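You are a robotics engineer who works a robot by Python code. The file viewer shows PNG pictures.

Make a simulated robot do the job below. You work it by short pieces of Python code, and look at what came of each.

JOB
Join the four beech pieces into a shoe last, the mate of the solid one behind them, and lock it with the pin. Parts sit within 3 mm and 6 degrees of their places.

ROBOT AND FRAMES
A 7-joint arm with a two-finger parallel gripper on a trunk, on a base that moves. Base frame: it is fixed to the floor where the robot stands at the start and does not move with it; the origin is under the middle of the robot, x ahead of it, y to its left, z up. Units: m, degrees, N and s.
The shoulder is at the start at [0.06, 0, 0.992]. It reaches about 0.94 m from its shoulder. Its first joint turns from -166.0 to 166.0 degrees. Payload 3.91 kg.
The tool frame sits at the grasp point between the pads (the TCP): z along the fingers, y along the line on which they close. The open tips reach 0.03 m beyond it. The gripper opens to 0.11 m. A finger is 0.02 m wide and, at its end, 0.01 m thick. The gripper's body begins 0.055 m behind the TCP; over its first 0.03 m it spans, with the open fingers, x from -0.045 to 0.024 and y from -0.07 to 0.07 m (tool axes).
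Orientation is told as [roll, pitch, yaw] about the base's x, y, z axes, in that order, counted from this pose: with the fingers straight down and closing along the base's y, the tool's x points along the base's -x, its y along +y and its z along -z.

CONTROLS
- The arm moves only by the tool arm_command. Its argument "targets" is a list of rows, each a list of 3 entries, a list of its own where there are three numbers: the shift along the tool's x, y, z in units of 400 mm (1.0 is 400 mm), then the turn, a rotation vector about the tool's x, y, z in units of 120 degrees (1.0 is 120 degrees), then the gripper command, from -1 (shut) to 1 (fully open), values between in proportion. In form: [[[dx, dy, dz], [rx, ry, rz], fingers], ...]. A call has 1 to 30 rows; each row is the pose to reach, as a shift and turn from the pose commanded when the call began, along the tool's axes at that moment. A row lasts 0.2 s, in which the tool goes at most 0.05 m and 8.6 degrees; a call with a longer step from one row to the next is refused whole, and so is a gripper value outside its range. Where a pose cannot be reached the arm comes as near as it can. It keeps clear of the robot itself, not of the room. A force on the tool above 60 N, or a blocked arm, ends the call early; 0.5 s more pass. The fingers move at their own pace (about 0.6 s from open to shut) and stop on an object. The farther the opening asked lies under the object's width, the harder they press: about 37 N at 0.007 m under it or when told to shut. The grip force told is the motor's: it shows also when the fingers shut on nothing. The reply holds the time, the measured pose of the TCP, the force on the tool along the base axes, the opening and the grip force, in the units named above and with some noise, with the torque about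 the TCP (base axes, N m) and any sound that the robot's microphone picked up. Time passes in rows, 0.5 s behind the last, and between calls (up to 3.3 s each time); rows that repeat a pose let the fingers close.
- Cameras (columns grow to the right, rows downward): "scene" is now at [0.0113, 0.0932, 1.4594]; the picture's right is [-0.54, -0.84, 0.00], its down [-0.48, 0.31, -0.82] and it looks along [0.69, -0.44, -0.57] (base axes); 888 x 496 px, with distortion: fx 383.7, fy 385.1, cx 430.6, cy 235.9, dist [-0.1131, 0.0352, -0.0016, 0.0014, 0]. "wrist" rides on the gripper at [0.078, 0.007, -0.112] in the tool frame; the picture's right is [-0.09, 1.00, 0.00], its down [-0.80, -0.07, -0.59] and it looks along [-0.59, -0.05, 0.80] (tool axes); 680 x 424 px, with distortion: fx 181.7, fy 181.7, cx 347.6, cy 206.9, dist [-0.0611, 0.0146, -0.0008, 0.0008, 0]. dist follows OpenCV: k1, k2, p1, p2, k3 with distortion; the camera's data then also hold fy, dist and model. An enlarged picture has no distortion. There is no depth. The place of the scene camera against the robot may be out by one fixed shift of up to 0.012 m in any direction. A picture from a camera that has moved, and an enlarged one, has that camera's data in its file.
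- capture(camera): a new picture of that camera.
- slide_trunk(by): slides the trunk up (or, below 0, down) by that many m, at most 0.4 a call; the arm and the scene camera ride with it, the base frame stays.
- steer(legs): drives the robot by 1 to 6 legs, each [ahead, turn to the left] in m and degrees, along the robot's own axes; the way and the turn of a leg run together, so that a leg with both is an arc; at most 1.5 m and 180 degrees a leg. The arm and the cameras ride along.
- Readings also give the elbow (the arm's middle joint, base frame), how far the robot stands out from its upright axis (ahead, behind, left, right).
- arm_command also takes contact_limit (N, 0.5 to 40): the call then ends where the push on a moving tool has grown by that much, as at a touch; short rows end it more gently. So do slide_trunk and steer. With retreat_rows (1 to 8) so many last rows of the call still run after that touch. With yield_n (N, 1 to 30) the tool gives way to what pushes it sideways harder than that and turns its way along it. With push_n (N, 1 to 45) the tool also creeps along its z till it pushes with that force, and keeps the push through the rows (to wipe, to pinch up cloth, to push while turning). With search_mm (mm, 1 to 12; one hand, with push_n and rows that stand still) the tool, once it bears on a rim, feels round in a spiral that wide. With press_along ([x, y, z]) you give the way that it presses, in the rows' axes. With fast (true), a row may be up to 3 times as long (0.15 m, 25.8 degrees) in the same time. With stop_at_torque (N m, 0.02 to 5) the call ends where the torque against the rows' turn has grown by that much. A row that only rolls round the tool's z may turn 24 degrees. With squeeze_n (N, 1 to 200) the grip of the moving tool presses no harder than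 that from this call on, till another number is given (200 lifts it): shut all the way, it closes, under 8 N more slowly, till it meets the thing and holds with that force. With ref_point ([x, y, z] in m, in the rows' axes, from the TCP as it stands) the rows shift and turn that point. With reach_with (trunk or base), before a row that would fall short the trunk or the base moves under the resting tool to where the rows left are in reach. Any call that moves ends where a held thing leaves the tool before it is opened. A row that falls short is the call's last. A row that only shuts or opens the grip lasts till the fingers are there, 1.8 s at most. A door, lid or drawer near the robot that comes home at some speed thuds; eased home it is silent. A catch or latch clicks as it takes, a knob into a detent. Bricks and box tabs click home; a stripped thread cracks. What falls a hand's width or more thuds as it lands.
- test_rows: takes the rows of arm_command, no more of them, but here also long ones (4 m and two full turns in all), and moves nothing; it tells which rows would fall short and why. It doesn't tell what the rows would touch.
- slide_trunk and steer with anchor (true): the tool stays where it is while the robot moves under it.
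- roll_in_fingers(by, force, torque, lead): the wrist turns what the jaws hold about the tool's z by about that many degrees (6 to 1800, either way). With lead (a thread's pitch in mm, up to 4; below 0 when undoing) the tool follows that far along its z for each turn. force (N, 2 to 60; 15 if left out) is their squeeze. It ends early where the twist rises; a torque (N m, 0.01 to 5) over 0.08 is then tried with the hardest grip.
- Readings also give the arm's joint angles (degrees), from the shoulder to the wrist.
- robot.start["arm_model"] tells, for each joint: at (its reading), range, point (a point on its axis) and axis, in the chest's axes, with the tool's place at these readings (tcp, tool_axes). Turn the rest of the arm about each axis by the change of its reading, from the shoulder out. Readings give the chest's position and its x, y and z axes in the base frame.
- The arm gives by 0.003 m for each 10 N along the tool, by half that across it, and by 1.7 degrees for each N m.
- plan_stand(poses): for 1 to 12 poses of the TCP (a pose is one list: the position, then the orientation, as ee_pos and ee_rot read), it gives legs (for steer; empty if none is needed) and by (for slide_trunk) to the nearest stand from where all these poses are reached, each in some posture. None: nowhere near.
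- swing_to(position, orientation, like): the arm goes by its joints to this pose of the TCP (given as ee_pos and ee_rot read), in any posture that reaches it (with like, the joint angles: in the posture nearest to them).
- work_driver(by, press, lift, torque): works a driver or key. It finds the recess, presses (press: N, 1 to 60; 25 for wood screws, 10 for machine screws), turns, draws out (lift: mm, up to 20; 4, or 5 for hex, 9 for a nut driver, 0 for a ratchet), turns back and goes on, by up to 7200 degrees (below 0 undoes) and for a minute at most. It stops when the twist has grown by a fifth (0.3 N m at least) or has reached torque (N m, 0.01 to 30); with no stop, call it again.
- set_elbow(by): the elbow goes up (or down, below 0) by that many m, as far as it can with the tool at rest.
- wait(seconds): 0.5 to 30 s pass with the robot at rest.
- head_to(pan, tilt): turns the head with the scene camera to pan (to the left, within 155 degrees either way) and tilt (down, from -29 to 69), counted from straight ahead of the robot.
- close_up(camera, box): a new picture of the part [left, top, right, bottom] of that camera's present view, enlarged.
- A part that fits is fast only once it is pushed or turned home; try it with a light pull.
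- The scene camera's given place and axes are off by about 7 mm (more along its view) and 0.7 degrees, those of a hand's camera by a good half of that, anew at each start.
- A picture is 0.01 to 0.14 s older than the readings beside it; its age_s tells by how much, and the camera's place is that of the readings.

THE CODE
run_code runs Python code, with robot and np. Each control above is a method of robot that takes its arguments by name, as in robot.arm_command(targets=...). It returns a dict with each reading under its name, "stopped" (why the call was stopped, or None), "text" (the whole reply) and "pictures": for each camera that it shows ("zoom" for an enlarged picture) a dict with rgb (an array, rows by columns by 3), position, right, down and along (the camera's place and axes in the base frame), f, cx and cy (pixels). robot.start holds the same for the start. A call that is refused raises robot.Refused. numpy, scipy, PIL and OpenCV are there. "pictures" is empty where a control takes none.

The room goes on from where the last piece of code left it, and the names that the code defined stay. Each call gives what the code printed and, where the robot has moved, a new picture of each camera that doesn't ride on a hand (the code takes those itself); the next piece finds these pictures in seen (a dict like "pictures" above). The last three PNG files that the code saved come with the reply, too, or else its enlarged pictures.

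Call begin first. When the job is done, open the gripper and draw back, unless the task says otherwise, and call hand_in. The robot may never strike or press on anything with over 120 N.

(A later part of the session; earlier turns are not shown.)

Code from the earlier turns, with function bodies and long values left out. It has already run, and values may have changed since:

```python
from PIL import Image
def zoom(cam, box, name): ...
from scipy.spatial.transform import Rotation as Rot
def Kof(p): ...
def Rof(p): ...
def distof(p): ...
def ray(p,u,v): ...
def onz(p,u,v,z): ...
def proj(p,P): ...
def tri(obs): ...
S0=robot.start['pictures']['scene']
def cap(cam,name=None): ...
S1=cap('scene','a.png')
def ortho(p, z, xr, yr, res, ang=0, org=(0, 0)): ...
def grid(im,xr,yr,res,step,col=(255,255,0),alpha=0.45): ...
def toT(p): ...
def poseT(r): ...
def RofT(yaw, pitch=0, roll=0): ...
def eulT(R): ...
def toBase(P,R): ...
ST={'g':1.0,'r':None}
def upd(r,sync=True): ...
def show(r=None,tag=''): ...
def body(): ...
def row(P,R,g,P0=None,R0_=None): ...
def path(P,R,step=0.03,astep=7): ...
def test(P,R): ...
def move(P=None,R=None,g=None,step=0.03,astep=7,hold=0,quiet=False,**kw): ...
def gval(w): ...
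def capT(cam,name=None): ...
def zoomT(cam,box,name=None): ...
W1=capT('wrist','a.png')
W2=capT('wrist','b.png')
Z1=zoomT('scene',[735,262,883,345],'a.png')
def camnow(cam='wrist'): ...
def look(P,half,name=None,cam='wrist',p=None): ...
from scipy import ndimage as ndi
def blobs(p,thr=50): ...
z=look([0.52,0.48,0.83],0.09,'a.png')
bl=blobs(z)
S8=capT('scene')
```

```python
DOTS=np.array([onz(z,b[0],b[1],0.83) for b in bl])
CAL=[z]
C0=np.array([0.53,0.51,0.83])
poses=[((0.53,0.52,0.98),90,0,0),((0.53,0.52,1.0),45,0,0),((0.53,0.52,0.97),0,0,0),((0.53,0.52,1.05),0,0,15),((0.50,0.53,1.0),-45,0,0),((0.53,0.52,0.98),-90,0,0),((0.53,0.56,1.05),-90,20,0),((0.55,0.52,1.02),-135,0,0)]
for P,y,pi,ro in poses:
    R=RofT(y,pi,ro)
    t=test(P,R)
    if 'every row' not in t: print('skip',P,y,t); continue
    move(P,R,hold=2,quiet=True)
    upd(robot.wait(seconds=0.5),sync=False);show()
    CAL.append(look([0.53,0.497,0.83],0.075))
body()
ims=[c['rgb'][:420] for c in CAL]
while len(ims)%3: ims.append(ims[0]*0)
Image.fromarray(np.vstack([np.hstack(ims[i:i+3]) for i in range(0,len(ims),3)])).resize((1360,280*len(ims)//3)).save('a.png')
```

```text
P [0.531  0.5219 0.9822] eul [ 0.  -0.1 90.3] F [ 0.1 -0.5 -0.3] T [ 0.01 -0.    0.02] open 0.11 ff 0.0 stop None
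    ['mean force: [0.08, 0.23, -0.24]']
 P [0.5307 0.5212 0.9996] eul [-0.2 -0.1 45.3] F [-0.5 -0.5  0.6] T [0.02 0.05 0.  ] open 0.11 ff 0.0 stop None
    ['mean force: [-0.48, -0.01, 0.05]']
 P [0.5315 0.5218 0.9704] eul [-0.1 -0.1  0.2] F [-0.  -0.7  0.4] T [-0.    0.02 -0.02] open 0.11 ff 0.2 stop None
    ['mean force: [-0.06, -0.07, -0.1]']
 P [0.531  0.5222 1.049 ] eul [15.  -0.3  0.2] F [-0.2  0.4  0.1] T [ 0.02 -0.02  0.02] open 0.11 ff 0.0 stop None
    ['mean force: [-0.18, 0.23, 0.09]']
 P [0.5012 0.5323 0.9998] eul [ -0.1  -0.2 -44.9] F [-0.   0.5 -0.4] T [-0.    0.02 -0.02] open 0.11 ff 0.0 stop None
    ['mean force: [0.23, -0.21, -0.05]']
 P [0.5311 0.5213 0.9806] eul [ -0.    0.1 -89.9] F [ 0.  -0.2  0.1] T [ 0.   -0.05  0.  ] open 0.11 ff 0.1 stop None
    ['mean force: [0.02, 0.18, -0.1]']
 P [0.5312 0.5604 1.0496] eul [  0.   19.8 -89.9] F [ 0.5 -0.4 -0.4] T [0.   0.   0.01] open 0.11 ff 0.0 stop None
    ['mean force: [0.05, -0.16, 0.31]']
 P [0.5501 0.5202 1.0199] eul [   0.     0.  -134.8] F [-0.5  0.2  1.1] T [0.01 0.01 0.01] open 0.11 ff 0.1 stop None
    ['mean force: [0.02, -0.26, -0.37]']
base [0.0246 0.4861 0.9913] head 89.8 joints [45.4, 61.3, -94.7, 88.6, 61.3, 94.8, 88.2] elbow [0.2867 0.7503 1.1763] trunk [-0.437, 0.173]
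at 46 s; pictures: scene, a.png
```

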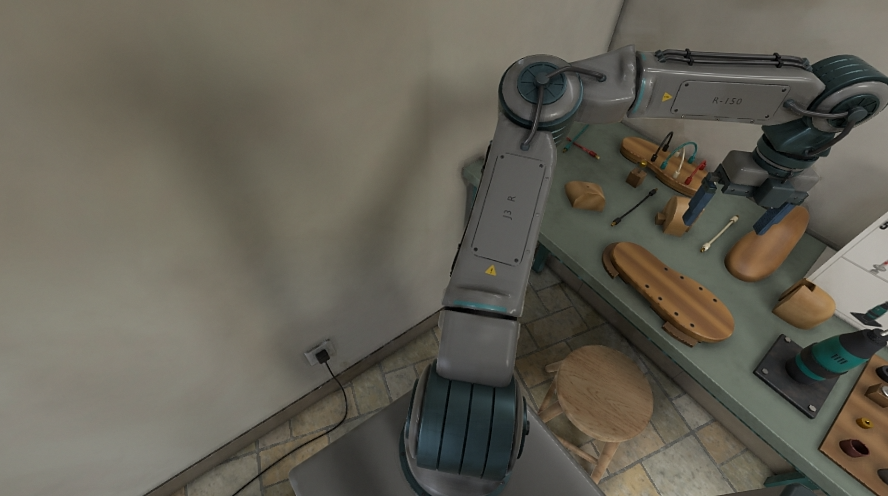

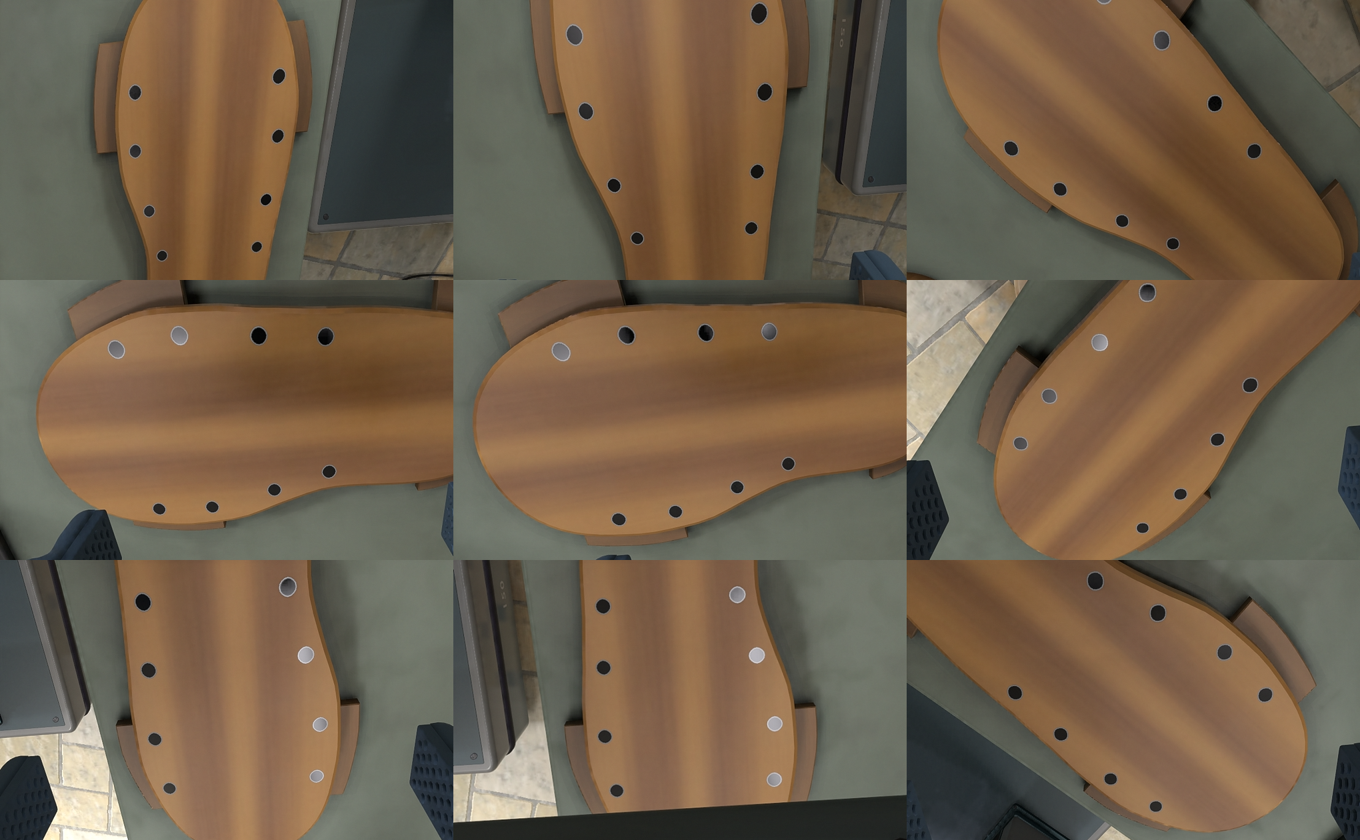

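```python
from scipy.optimize import least_squares
def blobs2(p):
    g=p['rgb'].astype(float); s=(g[...,0]-g[...,2])/(g.sum(-1)+30)
    m=s<0.1
    m=ndi.binary_fill_holes(ndi.binary_opening(m,iterations=1))
    lab,n=ndi.label(m);out=[]
    for i,sl in enumerate(ndi.find_objects(lab)):
        mm=lab[sl]==i+1;a=mm.sum();h,w=mm.shape
        if 60<a<1500 and a/(h*w)>0.65 and 0.5<h/w<2 and sl[0].start>1 and sl[1].start>1 and sl[0].stop<g.shape[0]-1 and sl[1].stop<g.shape[1]-1:
            cy,cx=ndi.center_of_mass(mm);out.append((cx+sl[1].start,cy+sl[0].start))
    return np.array(out)
OBS=[]
for ci,c in enumerate(CAL):
    b=blobs2(c);pr=proj(c,DOTS)
    for j in range(8):
        d=np.linalg.norm(b-pr[j],axis=1);k=d.argmin()
        if d[k]<32: OBS.append((ci,j,b[k]))
print(len(OBS))
def corr(p,x):
    q=dict(p);R=Rof(p);R2=Rot.from_rotvec(x[:3]).as_matrix()@R
    q['position']=np.array(p['position'])+R.T@x[3:6];q['right'],q['down'],q['along']=R2
    return q
def res(x):
    cs=[corr(c,x) for c in CAL];D=x[6:30].reshape(8,3)
    return np.concatenate([proj(cs[ci],D[j])[0]-uv for ci,j,uv in OBS])
s=least_squares(res,np.r_[np.zeros(6),DOTS.ravel()],x_scale=1e-3)
print(np.degrees(s.x[:3]),s.x[3:6],s.x[6:].reshape(8,3),np.sqrt((s.fun**2).mean()))
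e=s.fun.reshape(-1,2)
for ci in range(len(CAL)):
    m=[k for k,o in enumerate(OBS) if o[0]==ci];print(ci,len(m),e[m].mean(0),e[m].std(0),CAL[ci]['f'])
XW=s.x[:6].copy()
print(np.sqrt(np.diag(np.linalg.inv(s.jac.T@s.jac)))[:9]*np.sqrt((s.fun**2).mean()))
for c in CAL: print(c['tR'].T@(c['position']-c['tP']), Rot.from_matrix(Rof(c)@c['tR']).as_rotvec(degrees=True))
```

```text
71
[-0.2316 -0.1761  0.0677] [-0.0017  0.004   0.0027] [[0.491  0.4469 0.835 ]
 [0.5766 0.448  0.835 ]
 [0.4875 0.4786 0.835 ]
 [0.5779 0.4796 0.8349]
 [0.4907 0.5162 0.835 ]
 [0.5699 0.5172 0.8349]
 [0.4936 0.5479 0.8349]
 [0.5614 0.5488 0.8348]] 1.0437546436922294
0 8 [ 0.1601 -1.3607] [0.4819 0.1965] 736.4
1 8 [0.342  1.1636] [0.0958 0.1655] 675.4
2 7 [-0.8569  0.41  ] [0.3382 0.2845] 728.4
3 8 [ 0.5359 -1.5779] [0.4036 0.5031] 689.3
4 8 [1.3434 1.0062] [0.2771 0.1782] 837.8
5 8 [-0.909   0.3712] [0.2895 0.1991] 839.6
6 8 [-0.153  0.792] [0.2027 0.1207] 759.9
7 8 [-0.9089  1.0884] [0.1576 0.3313] 1019.5
8 8 [ 0.3316 -2.0576] [0.4987 0.2672] 861.1
[0.0012 0.0013 0.0014 0.0004 0.0005 0.0004 0.0002 0.0003 0.0009]
[ 0.0778  0.0068 -0.1108] [ 27.5164  30.128  -91.5074]
[ 0.0788  0.0068 -0.1098] [ 27.5365  30.116  -91.5493]
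[ 0.078   0.0073 -0.1112] [ 27.5867  30.1261 -91.6733]
[ 0.0781  0.0063 -0.1106] [ 27.7303  30.1839 -91.4873]
[ 0.0785  0.0079 -0.1106] [ 27.4418  30.2198 -91.4476]
[ 0.078   0.007  -0.1124] [ 27.6414  30.211  -91.3159]
[ 0.0786  0.0076 -0.1117] [ 27.5579  30.2077 -91.482 ]
[ 0.0785  0.0062 -0.1099] [ 27.6616  30.07   -91.4322]
[ 0.0791  0.0053 -0.1123] [ 27.7185  30.1049 -91.5698]
at 46 s; pictures: none, as the robot has not moved
```

```python
Ms=Rot.from_matrix([Rof(c)@c['tR'] for c in CAL]).mean().as_matrix()
print(Ms)
L=[]
for i in range(6):
    upd(robot.wait(seconds=0.5),sync=False);p=capT('wrist')
    print(ST['mP'],eulT(ST['mR']).round(2),p['position'],p['along'],eulT(Rof(p).T@Ms).round(2))
print(ST['P'],eulT(ST['R']))
```

```text
[[-0.088   0.9961  0.0001]
 [-0.801  -0.0707 -0.5945]
 [-0.5922 -0.0524  0.8041]]
[0.5501 0.5202 1.0199] [   0.     0.  -134.8] [0.6096 0.5727 1.1322] [-0.4538 -0.3845 -0.8039] [   0.12   -0.04 -134.84]
[0.5501 0.5202 1.0199] [   0.     0.  -134.8] [0.6096 0.5727 1.1322] [-0.4538 -0.3846 -0.8039] [   0.12   -0.04 -134.84]
[0.5501 0.5202 1.0199] [   0.     0.  -134.8] [0.6096 0.5727 1.1322] [-0.4538 -0.3846 -0.8038] [   0.12   -0.04 -134.84]
[0.5501 0.5203 1.0199] [   0.     0.  -134.8] [0.6096 0.5727 1.1322] [-0.4538 -0.3846 -0.8039] [   0.12   -0.04 -134.84]
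[0.5501 0.5203 1.0199] [   0.     0.  -134.8] [0.6096 0.5727 1.1322] [-0.4538 -0.3846 -0.8039] [   0.12   -0.04 -134.84]
[0.5501 0.5203 1.0199] [   0.     0.  -134.8] [0.6096 0.5727 1.1322] [-0.4538 -0.3846 -0.8038] [   0.12   -0.04 -134.84]
[0.55 0.52 1.02] [   0.    0. -135.]
at 49 s; pictures: scene
```

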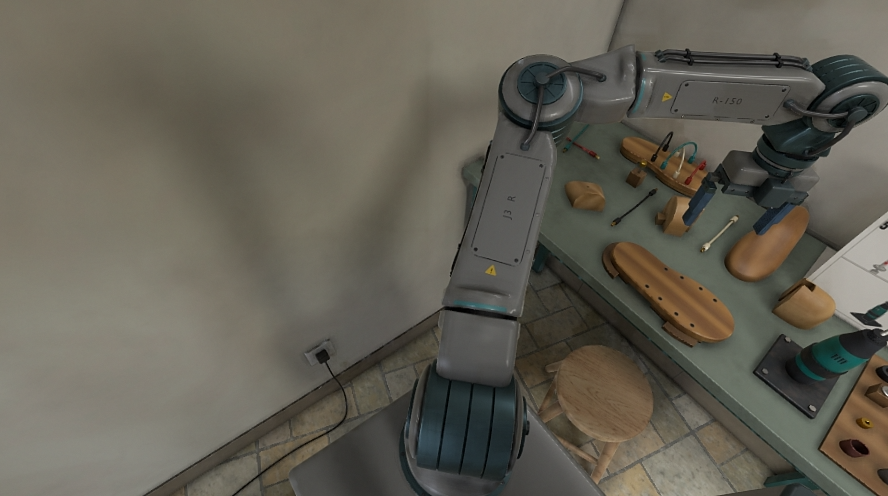

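```python
TC=np.array([0.0784,0.0068,-0.1116])
def toolfromcam(p):
    R=Rof(p).T@Ms; return np.array(p['position'])-R@TC,R
cmd=[((0.60,0.50,1.08),90,0,0)]+poses
for c,(P,y,pi,ro) in zip(CAL,cmd):
    Pc,Rc=toolfromcam(c);R=RofT(y,pi,ro)
    print((Pc-P)*1000,Rot.from_matrix(Rc@R.T).as_rotvec(degrees=True).round(2),'|',(c['tP']-P)*1000,Rot.from_matrix(c['tR']@R.T).as_rotvec(degrees=True).round(2))
```

```text
[0.592  2.0843 0.1716] [0.13 0.07 0.29] | [0.4891 1.6251 1.1   ] [0.2 0.1 0.3]
[0.9825 1.4081 0.3468] [0.03 0.   0.26] | [0.9675 1.8945 2.2   ] [0.1 0.  0.3]
[ 0.6116  1.7393 -0.894 ] [-0.05 -0.14  0.14] | [ 0.7338  1.2347 -0.4   ] [-0.07 -0.21  0.3 ]
[ 1.9734  1.428  -0.4133] [-0.04 -0.21  0.21] | [1.4722 1.8219 0.4   ] [-0.1 -0.1  0.2]
[ 0.734   3.3118 -1.7768] [-0.15 -0.25  0.22] | [ 0.9733  2.2107 -1.    ] [ 0.  -0.3  0.2]
[1.856  2.0874 0.6972] [-0.31 -0.08  0.25] | [ 1.2409  2.3152 -0.2   ] [-0.21 -0.07  0.1 ]
[1.7886 1.4853 0.6812] [0.09 0.06 0.09] | [1.0834 1.323  0.6   ] [0.1 0.  0.1]
[ 0.8431  1.1126 -1.9728] [-0.2  -0.09  0.16] | [ 1.2408  0.4126 -0.4   ] [-0.2 -0.   0.1]
[-0.3784  1.6283  0.6469] [-0.12 -0.05  0.16] | [ 0.1029  0.2104 -0.1   ] [0.  0.  0.2]
at 49 s; pictures: none, as the robot has not moved
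```

```python
def capW(name=None):
    p=capT('wrist',name);Pc,Rc=toolfromcam(p);q=corr(p,XW);q['tP'],q['tR']=Pc,Rc;q['raw']=p;return q
def zoomW(box,name=None):
    p=zoomT('wrist',box,name);Pc,Rc=toolfromcam(p);q=corr(p,XW);q['tP'],q['tR']=Pc,Rc;return q
def lookW(P,half,name=None):
    p=capW();H,W=p['rgb'].shape[:2]
    c=proj(p,P)[0]
    uv=proj(p,np.array(P)+half*np.array([Rof(p)[1],-Rof(p)[1]]));h=max(np.linalg.norm(uv[0]-uv[1])/2,H/12);w=h*W/H
    h=min(h,H/2-1);w=min(w,W/2-1)
    c=np.array([np.clip(c[0],w,W-w),np.clip(c[1],h,H-h)])
    return zoomW([c[0]-w,c[1]-h,c[0]+w,c[1]+h],name)
def sync():
    p=capW();ST['P'],ST['R']=p['tP'].copy(),p['tR'].copy();return p
def big(p,name,k=2):
    im=Image.fromarray(p['rgb'] if isinstance(p,dict) else p);im.resize((im.width*k,im.height*k),Image.LANCZOS).save(name)
upd(robot.slide_trunk(by=0.08));sync();show();body()
print(test([0.69,0.40,1.03],RofT(-90)))
move([0.62,0.48,1.05],RofT(-90),quiet=True)
move([0.69,0.40,1.03],RofT(-90),hold=2);body()
w=capW('a.png')
H1=lookW([0.72,0.36,0.84],0.055);big(H1,'b.png')
```

```text
P [0.5507 0.5208 1.0993] eul [   0.     0.  -134.8] F [-0.9  0.7  1. ] T [ 0.01  0.02 -0.01] open 0.11 ff 0.1 stop None
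base [0.0245 0.4861 1.0712] head 89.8 joints [45.5, 61.6, -95.1, 88.5, 61.7, 95.2, 88.1] elbow [0.2866 0.747  1.2549] trunk [-0.517, 0.093]
every row is in reach
 P [0.6907 0.399  1.0318] eul [ -0.2   0.  -90.2] F [-0.8 -0.8  0.5] T [-0.01  0.01  0.01] open 0.11 ff 0.1 stop None
    ['mean force: [0.04, -0.58, 0.05]', "joints allow a turn about the tool's z of: [110.0, -230.0]"]
base [0.0235 0.4866 1.073 ] head 89.8 joints [80.6, 69.5, -74.6, 45.5, 64.9, 94.1, 55.8] elbow [0.3863 0.5662 1.1951] trunk [-0.517, 0.093]
at 54 s; pictures: scene, a.png, b.png
```

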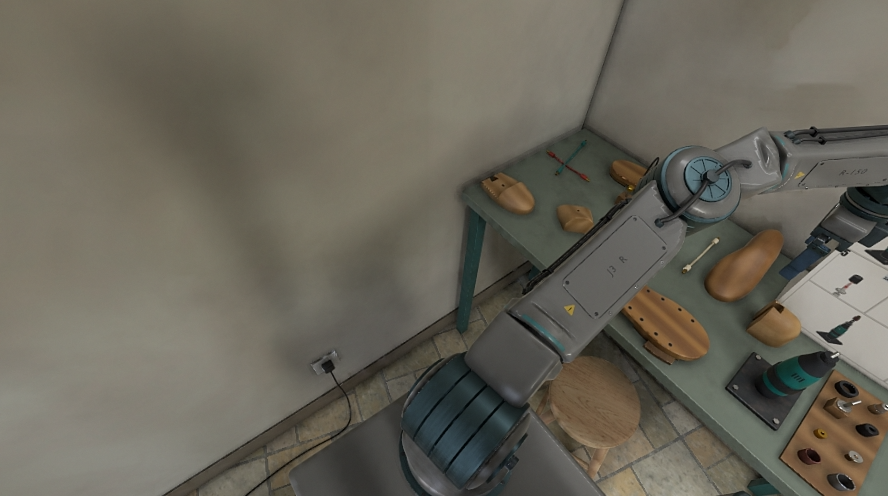

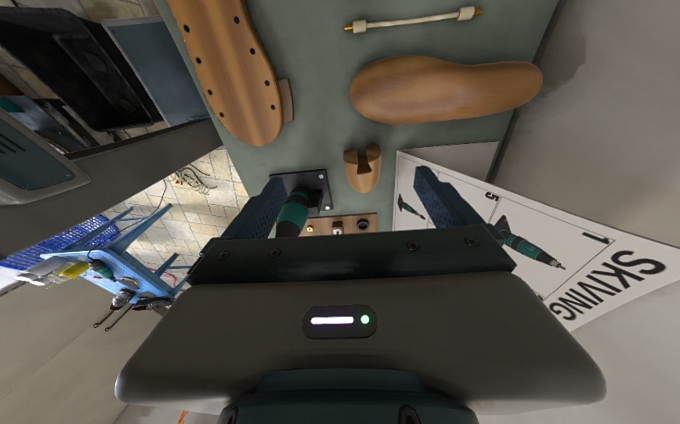

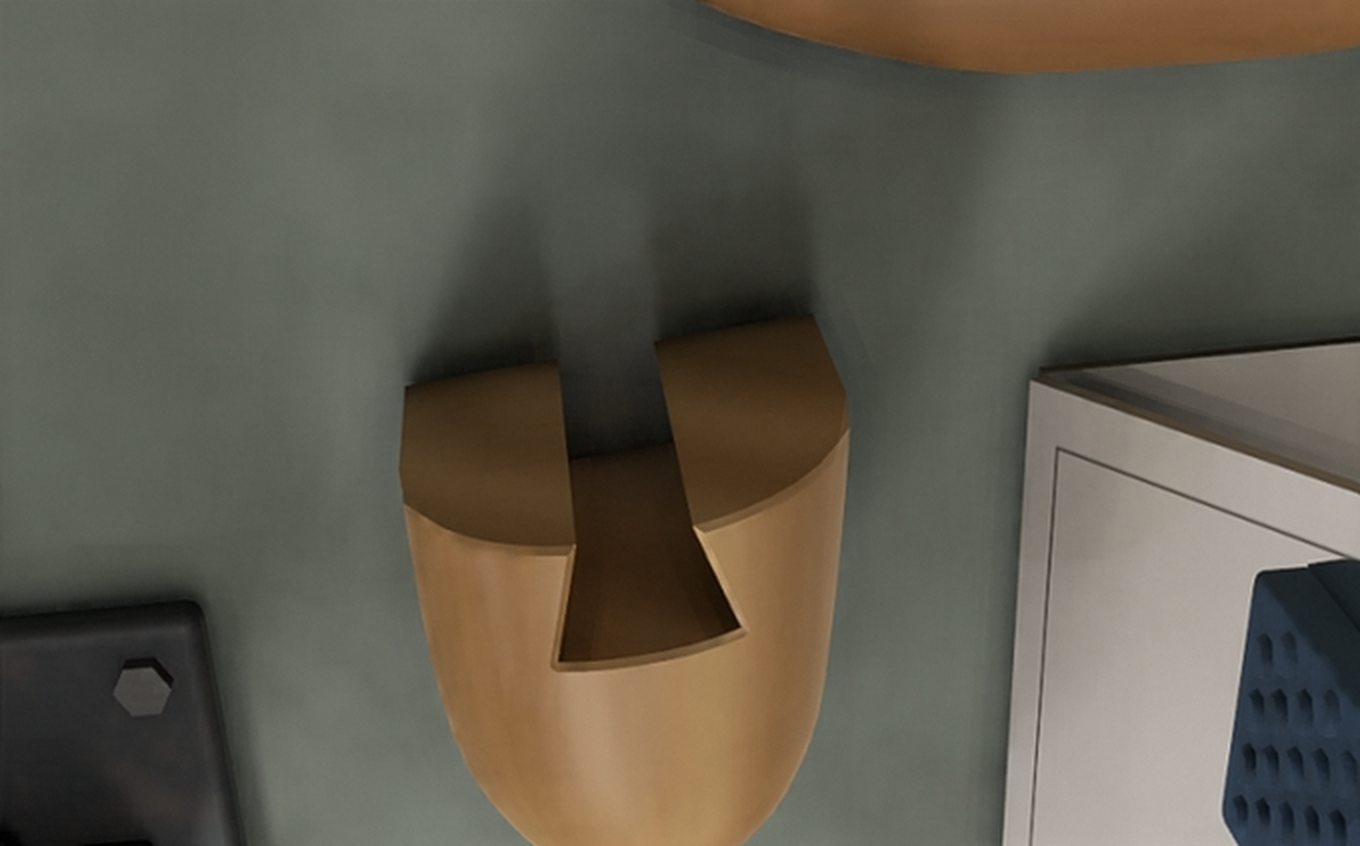

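```python
P=[0.69,0.30,1.03];print(test(P,RofT(-90)))
move(P,RofT(-90),hold=2)
H2=lookW([0.72,0.345,0.85],0.055);big(H2,'a.png')
move([0.62,0.42,1.04],RofT(-60),quiet=True)
move([0.62,0.44,1.0],RofT(-45),hold=2)
H3=lookW([0.72,0.345,0.84],0.055);big(H3,'b.png')
```

```text
every row is in reach
 P [0.6888 0.3003 1.0309] eul [ -0.2   0.  -90.1] F [-0.4  0.3 -0.1] T [-0.02  0.02  0.01] open 0.11 ff 0.1 stop None
    ['mean force: [0.13, -0.41, -0.1]', "joints allow a turn about the tool's z of: [110.0, -230.0]"]
 P [0.6198 0.4395 1.0007] eul [ -0.2  -0.1 -45.1] F [ 0.3 -0.7 -0.7] T [0.03 0.01 0.03] open 0.11 ff 0.1 stop None
    ['mean force: [-0.29, -0.04, -0.29]', "joints allow a turn about the tool's z of: [170.0, -240.0]"]
at 57 s; pictures: scene, a.png, b.png
```

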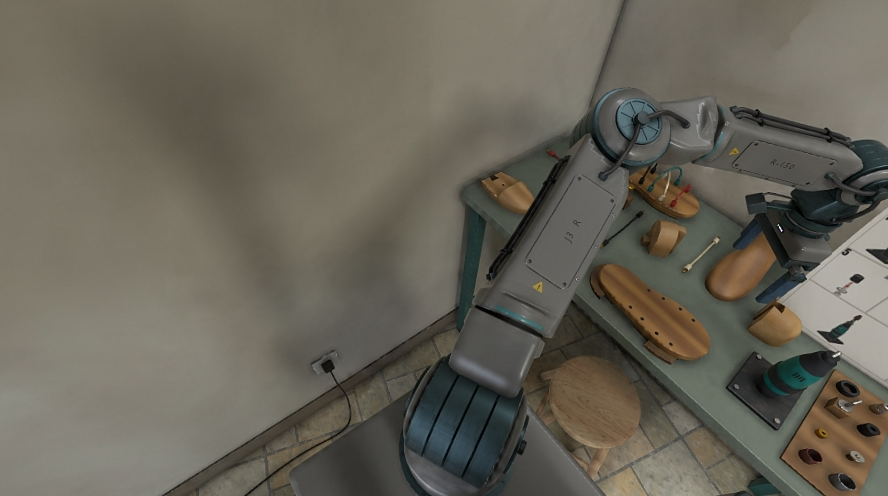

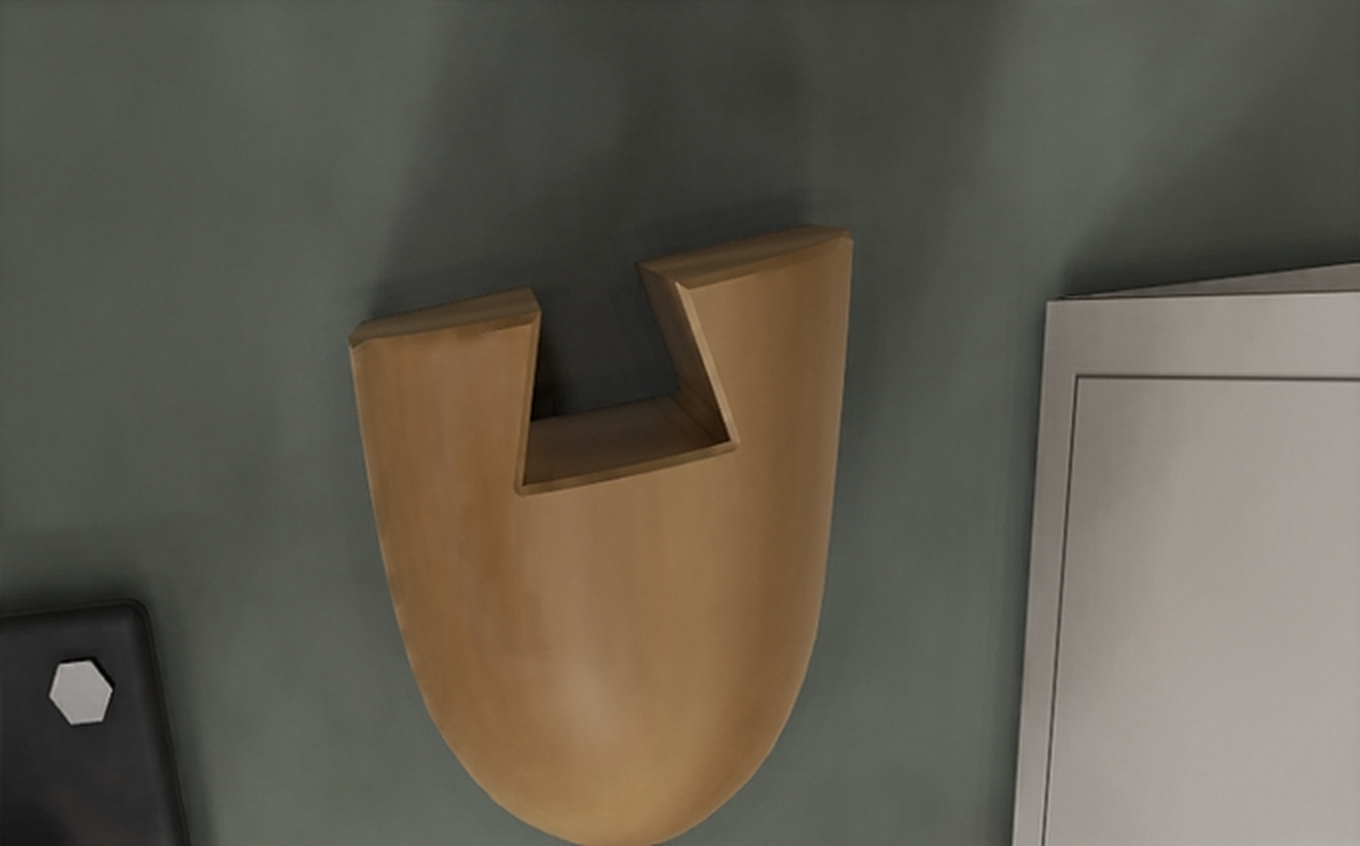

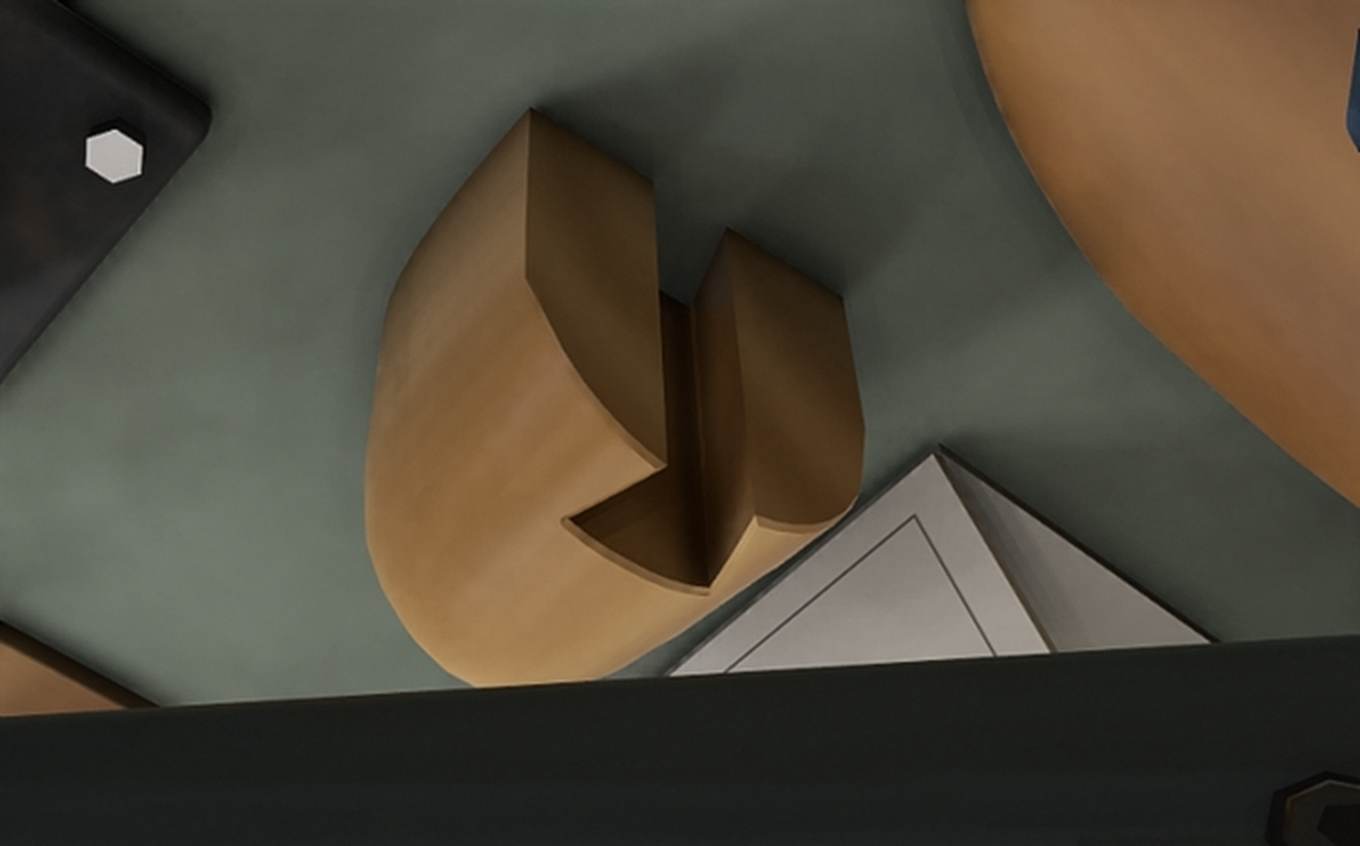

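```python
def t2(*obs,k=2):
    X,e=tri([(p,(u+0.5)/k-0.5,(v+0.5)/k-0.5) for p,u,v in obs]);return X,e
def oz(p,u,v,z,k=2): return onz(p,(u+0.5)/k-0.5,(v+0.5)/k-0.5,z)
HP={}
for n,o in dict(botL=[(H1,406,386),(H2,362,322),(H3,531,107)],neckL=[(H1,557,361),(H2,529,288),(H3,652,181)],neckR=[(H1,655,343),(H2,637,263),(H3,727,228)],botR=[(H1,812,313),(H2,810,224),(H3,843,297)],
  tneckL=[(H1,575,545),(H2,541,311),(H3,666,463)],tneckR=[(H1,694,526),(H2,677,283),(H3,754,515)],tbackL=[(H1,559,662),(H2,523,485),(H3,570,517)],tbackR=[(H1,741,628),(H2,731,440),(H3,708,587)],kinkL=[(H1,400,468),(H2,350,340),(H3,526,278)],poster=[(H1,1040,369),(H3,939,444)]).items():
    HP[n]=t2(*o)[0];print(n,t2(*o))
move([0.66,0.58,1.03],RofT(-90),quiet=True)
P=[0.70,0.62,1.0];print(test(P,RofT(-90)))
move(P,RofT(-90),hold=2)
M1=lookW([0.73,0.63,0.84],0.055);big(M1,'a.png')
move([0.71,0.55,1.0],RofT(-90),hold=2)
M2=lookW([0.73,0.63,0.84],0.055);big(M2,'b.png')
```

```text
botL (array([0.6786, 0.3585, 0.8044]), [0.0011, 0.0008, 0.0007])
neckL (array([0.7033, 0.3604, 0.8038]), [0.001, 0.0008, 0.0008])
neckR (array([0.719 , 0.362 , 0.8043]), [0.0009, 0.0009, 0.0009])
botR (array([0.7439, 0.3644, 0.8042]), [0.0008, 0.0008, 0.0009])
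tneckL (array([0.7027, 0.3608, 0.8791]), [0.001, 0.0009, 0.001])
tneckR (array([0.7182, 0.3621, 0.8795]), [0.001, 0.001, 0.0011])
tbackL (array([0.6996, 0.3435, 0.8776]), [0.0011, 0.0009, 0.0008])
tbackR (array([0.7246, 0.3457, 0.8763]), [0.001, 0.001, 0.0011])
kinkL (array([0.6791, 0.3597, 0.8516]), [0.0028, 0.0004, 0.0025])
poster (array([0.7822, 0.3502, 0.7999]), [0.0001, 0.0001])
every row is in reach
 P [0.6992 0.618  1.0019] eul [ -0.3  -0.2 -89.8] F [ 0.2 -0.4  0.7] T [ 0.02 -0.01  0.01] open 0.11 ff 0.1 stop None
    ['mean force: [0.35, -0.29, 0.24]', "joints allow a turn about the tool's z of: [100.0, -250.0]"]
 P [0.71   0.5502 1.0016] eul [ -0.3  -0.2 -89.8] F [0.  0.3 0.6] T [-0.   -0.03 -0.03] open 0.11 ff 0.1 stop None
    ['mean force: [-0.22, -0.18, -0.12]', "joints allow a turn about the tool's z of: [100.0, -250.0]"]
at 62 s; pictures: scene, a.png, b.png
```

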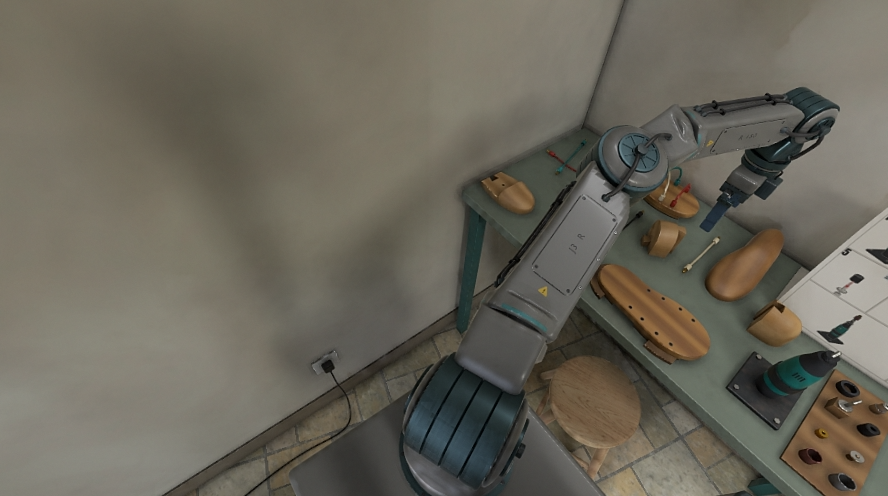

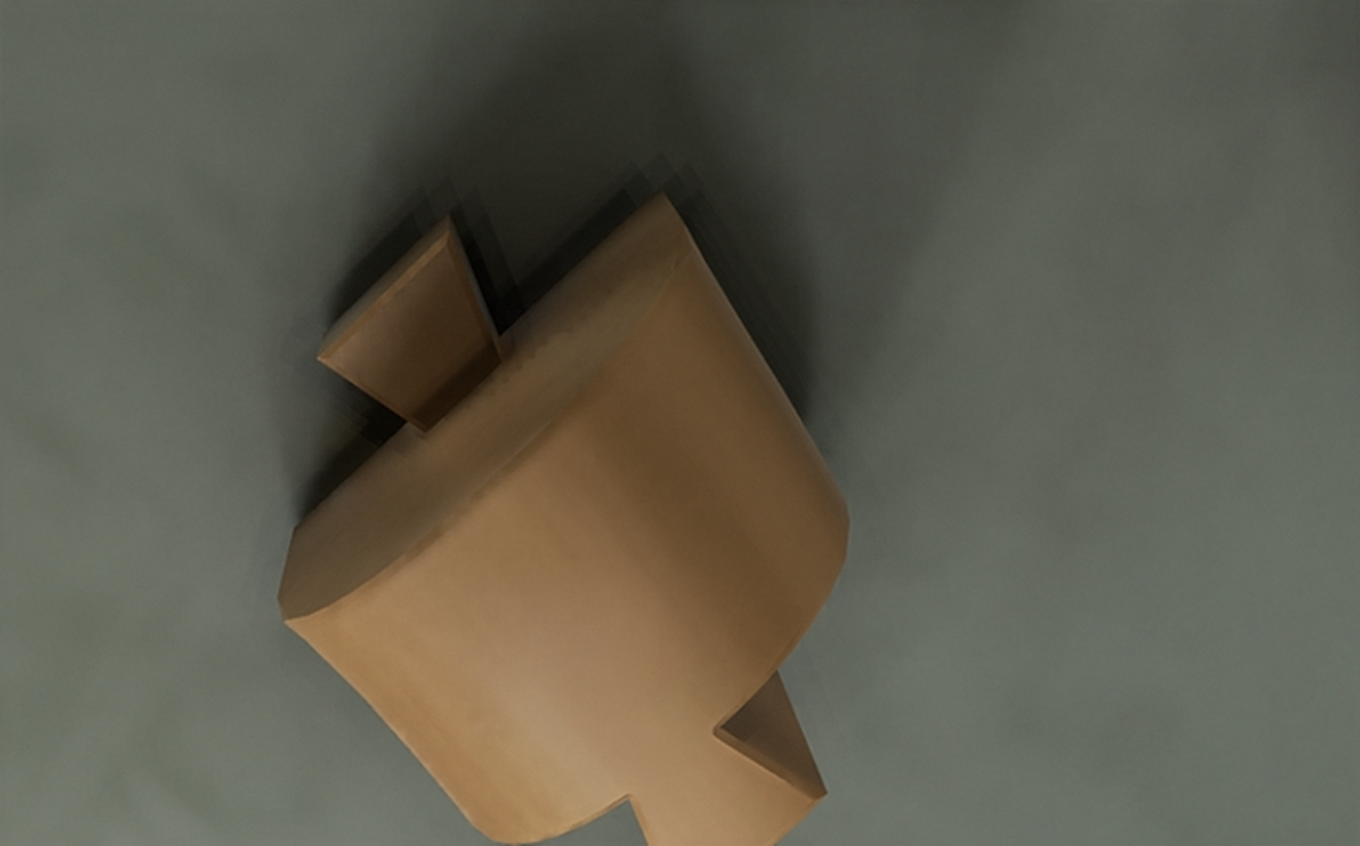

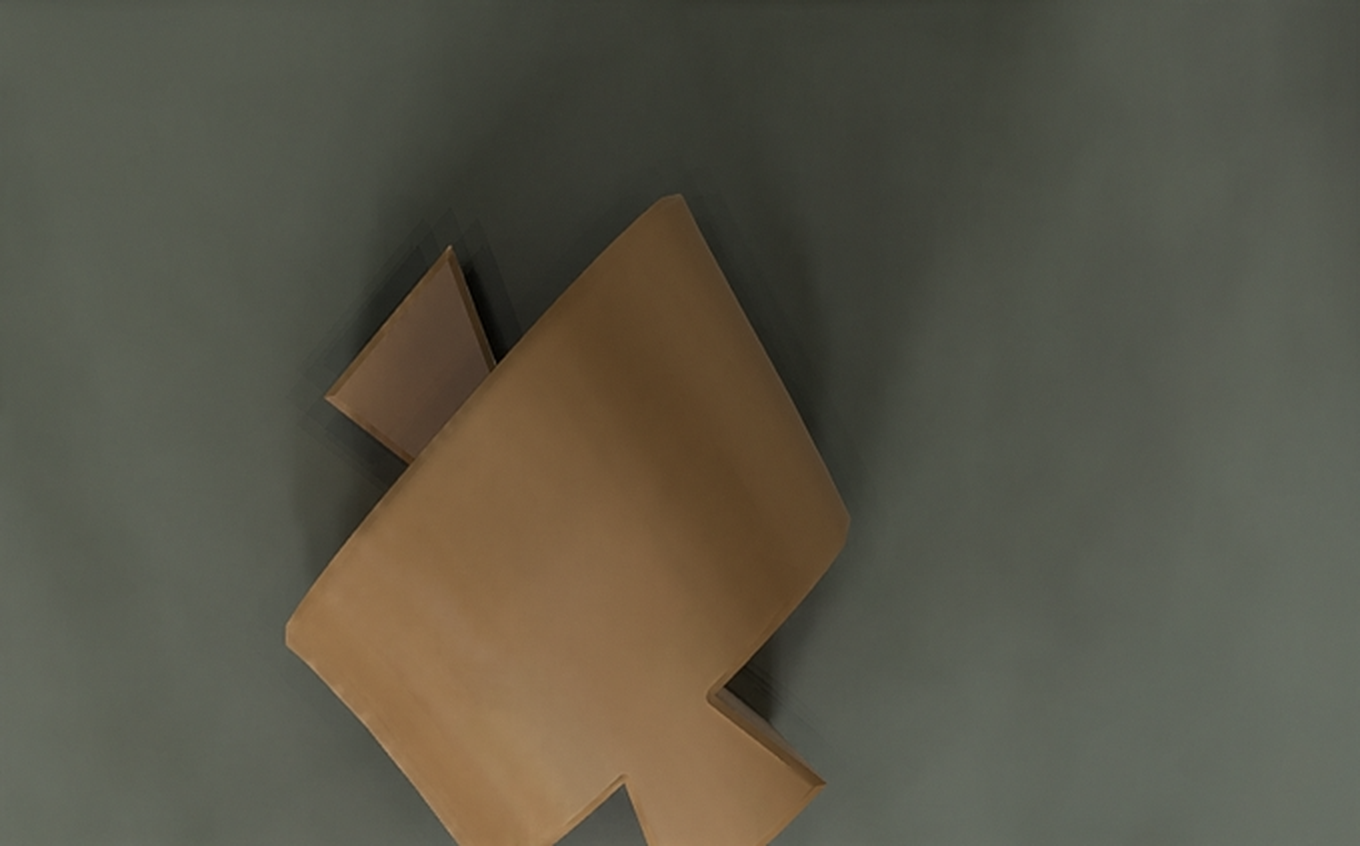

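```python
MC=[0.725,0.615,0.845]
move([0.66,0.66,0.99],RofT(-50),hold=2)
M3=lookW(MC,0.06);big(M3,'a.png')
move([0.68,0.60,0.99],RofT(40),hold=2)
M4=lookW(MC,0.06);big(M4,'b.png')
P=[0.73,0.60,0.99];print(test(P,RofT(130)))
move(P,RofT(130),hold=2)
M5=lookW(MC,0.06);big(M5,'c.png');body()
```

```text
P [0.6613 0.6594 0.9921] eul [ -0.4  -0.1 -50.1] F [ 1.  -0.7  0.4] T [ 0.01  0.03 -0.01] open 0.11 ff 0.0 stop None
    ['mean force: [-0.27, 0.38, -0.6]', "joints allow a turn about the tool's z of: [140.0, -250.0]"]
 P [0.6802 0.6004 0.9917] eul [ 0.1  0.1 40.1] F [-0.9 -0.2 -0.5] T [-0.03 -0.05  0.02] open 0.11 ff 0.0 stop None
    ['mean force: [0.05, 0.03, -0.41]', "joints allow a turn about the tool's z of: [240.0, -120.0]"]
every row is in reach
 P [0.7311 0.5986 0.991 ] eul [  0.1   0.  130. ] F [ 0.2  0.5 -0.6] T [ 0.03  0.01 -0.01] open 0.11 ff 0.0 stop None
    ['mean force: [0.41, -0.08, -0.08]', "joints allow a turn about the tool's z of: [310.0, -30.0]"]
base [0.024  0.4864 1.0713] head 89.8 joints [72.8, 68.7, -48.9, 34.7, 44.7, 87.2, -138.3] elbow [0.3784 0.6253 1.1898] trunk [-0.517, 0.093]
at 70 s; pictures: scene, a.png, b.png, c.png
```

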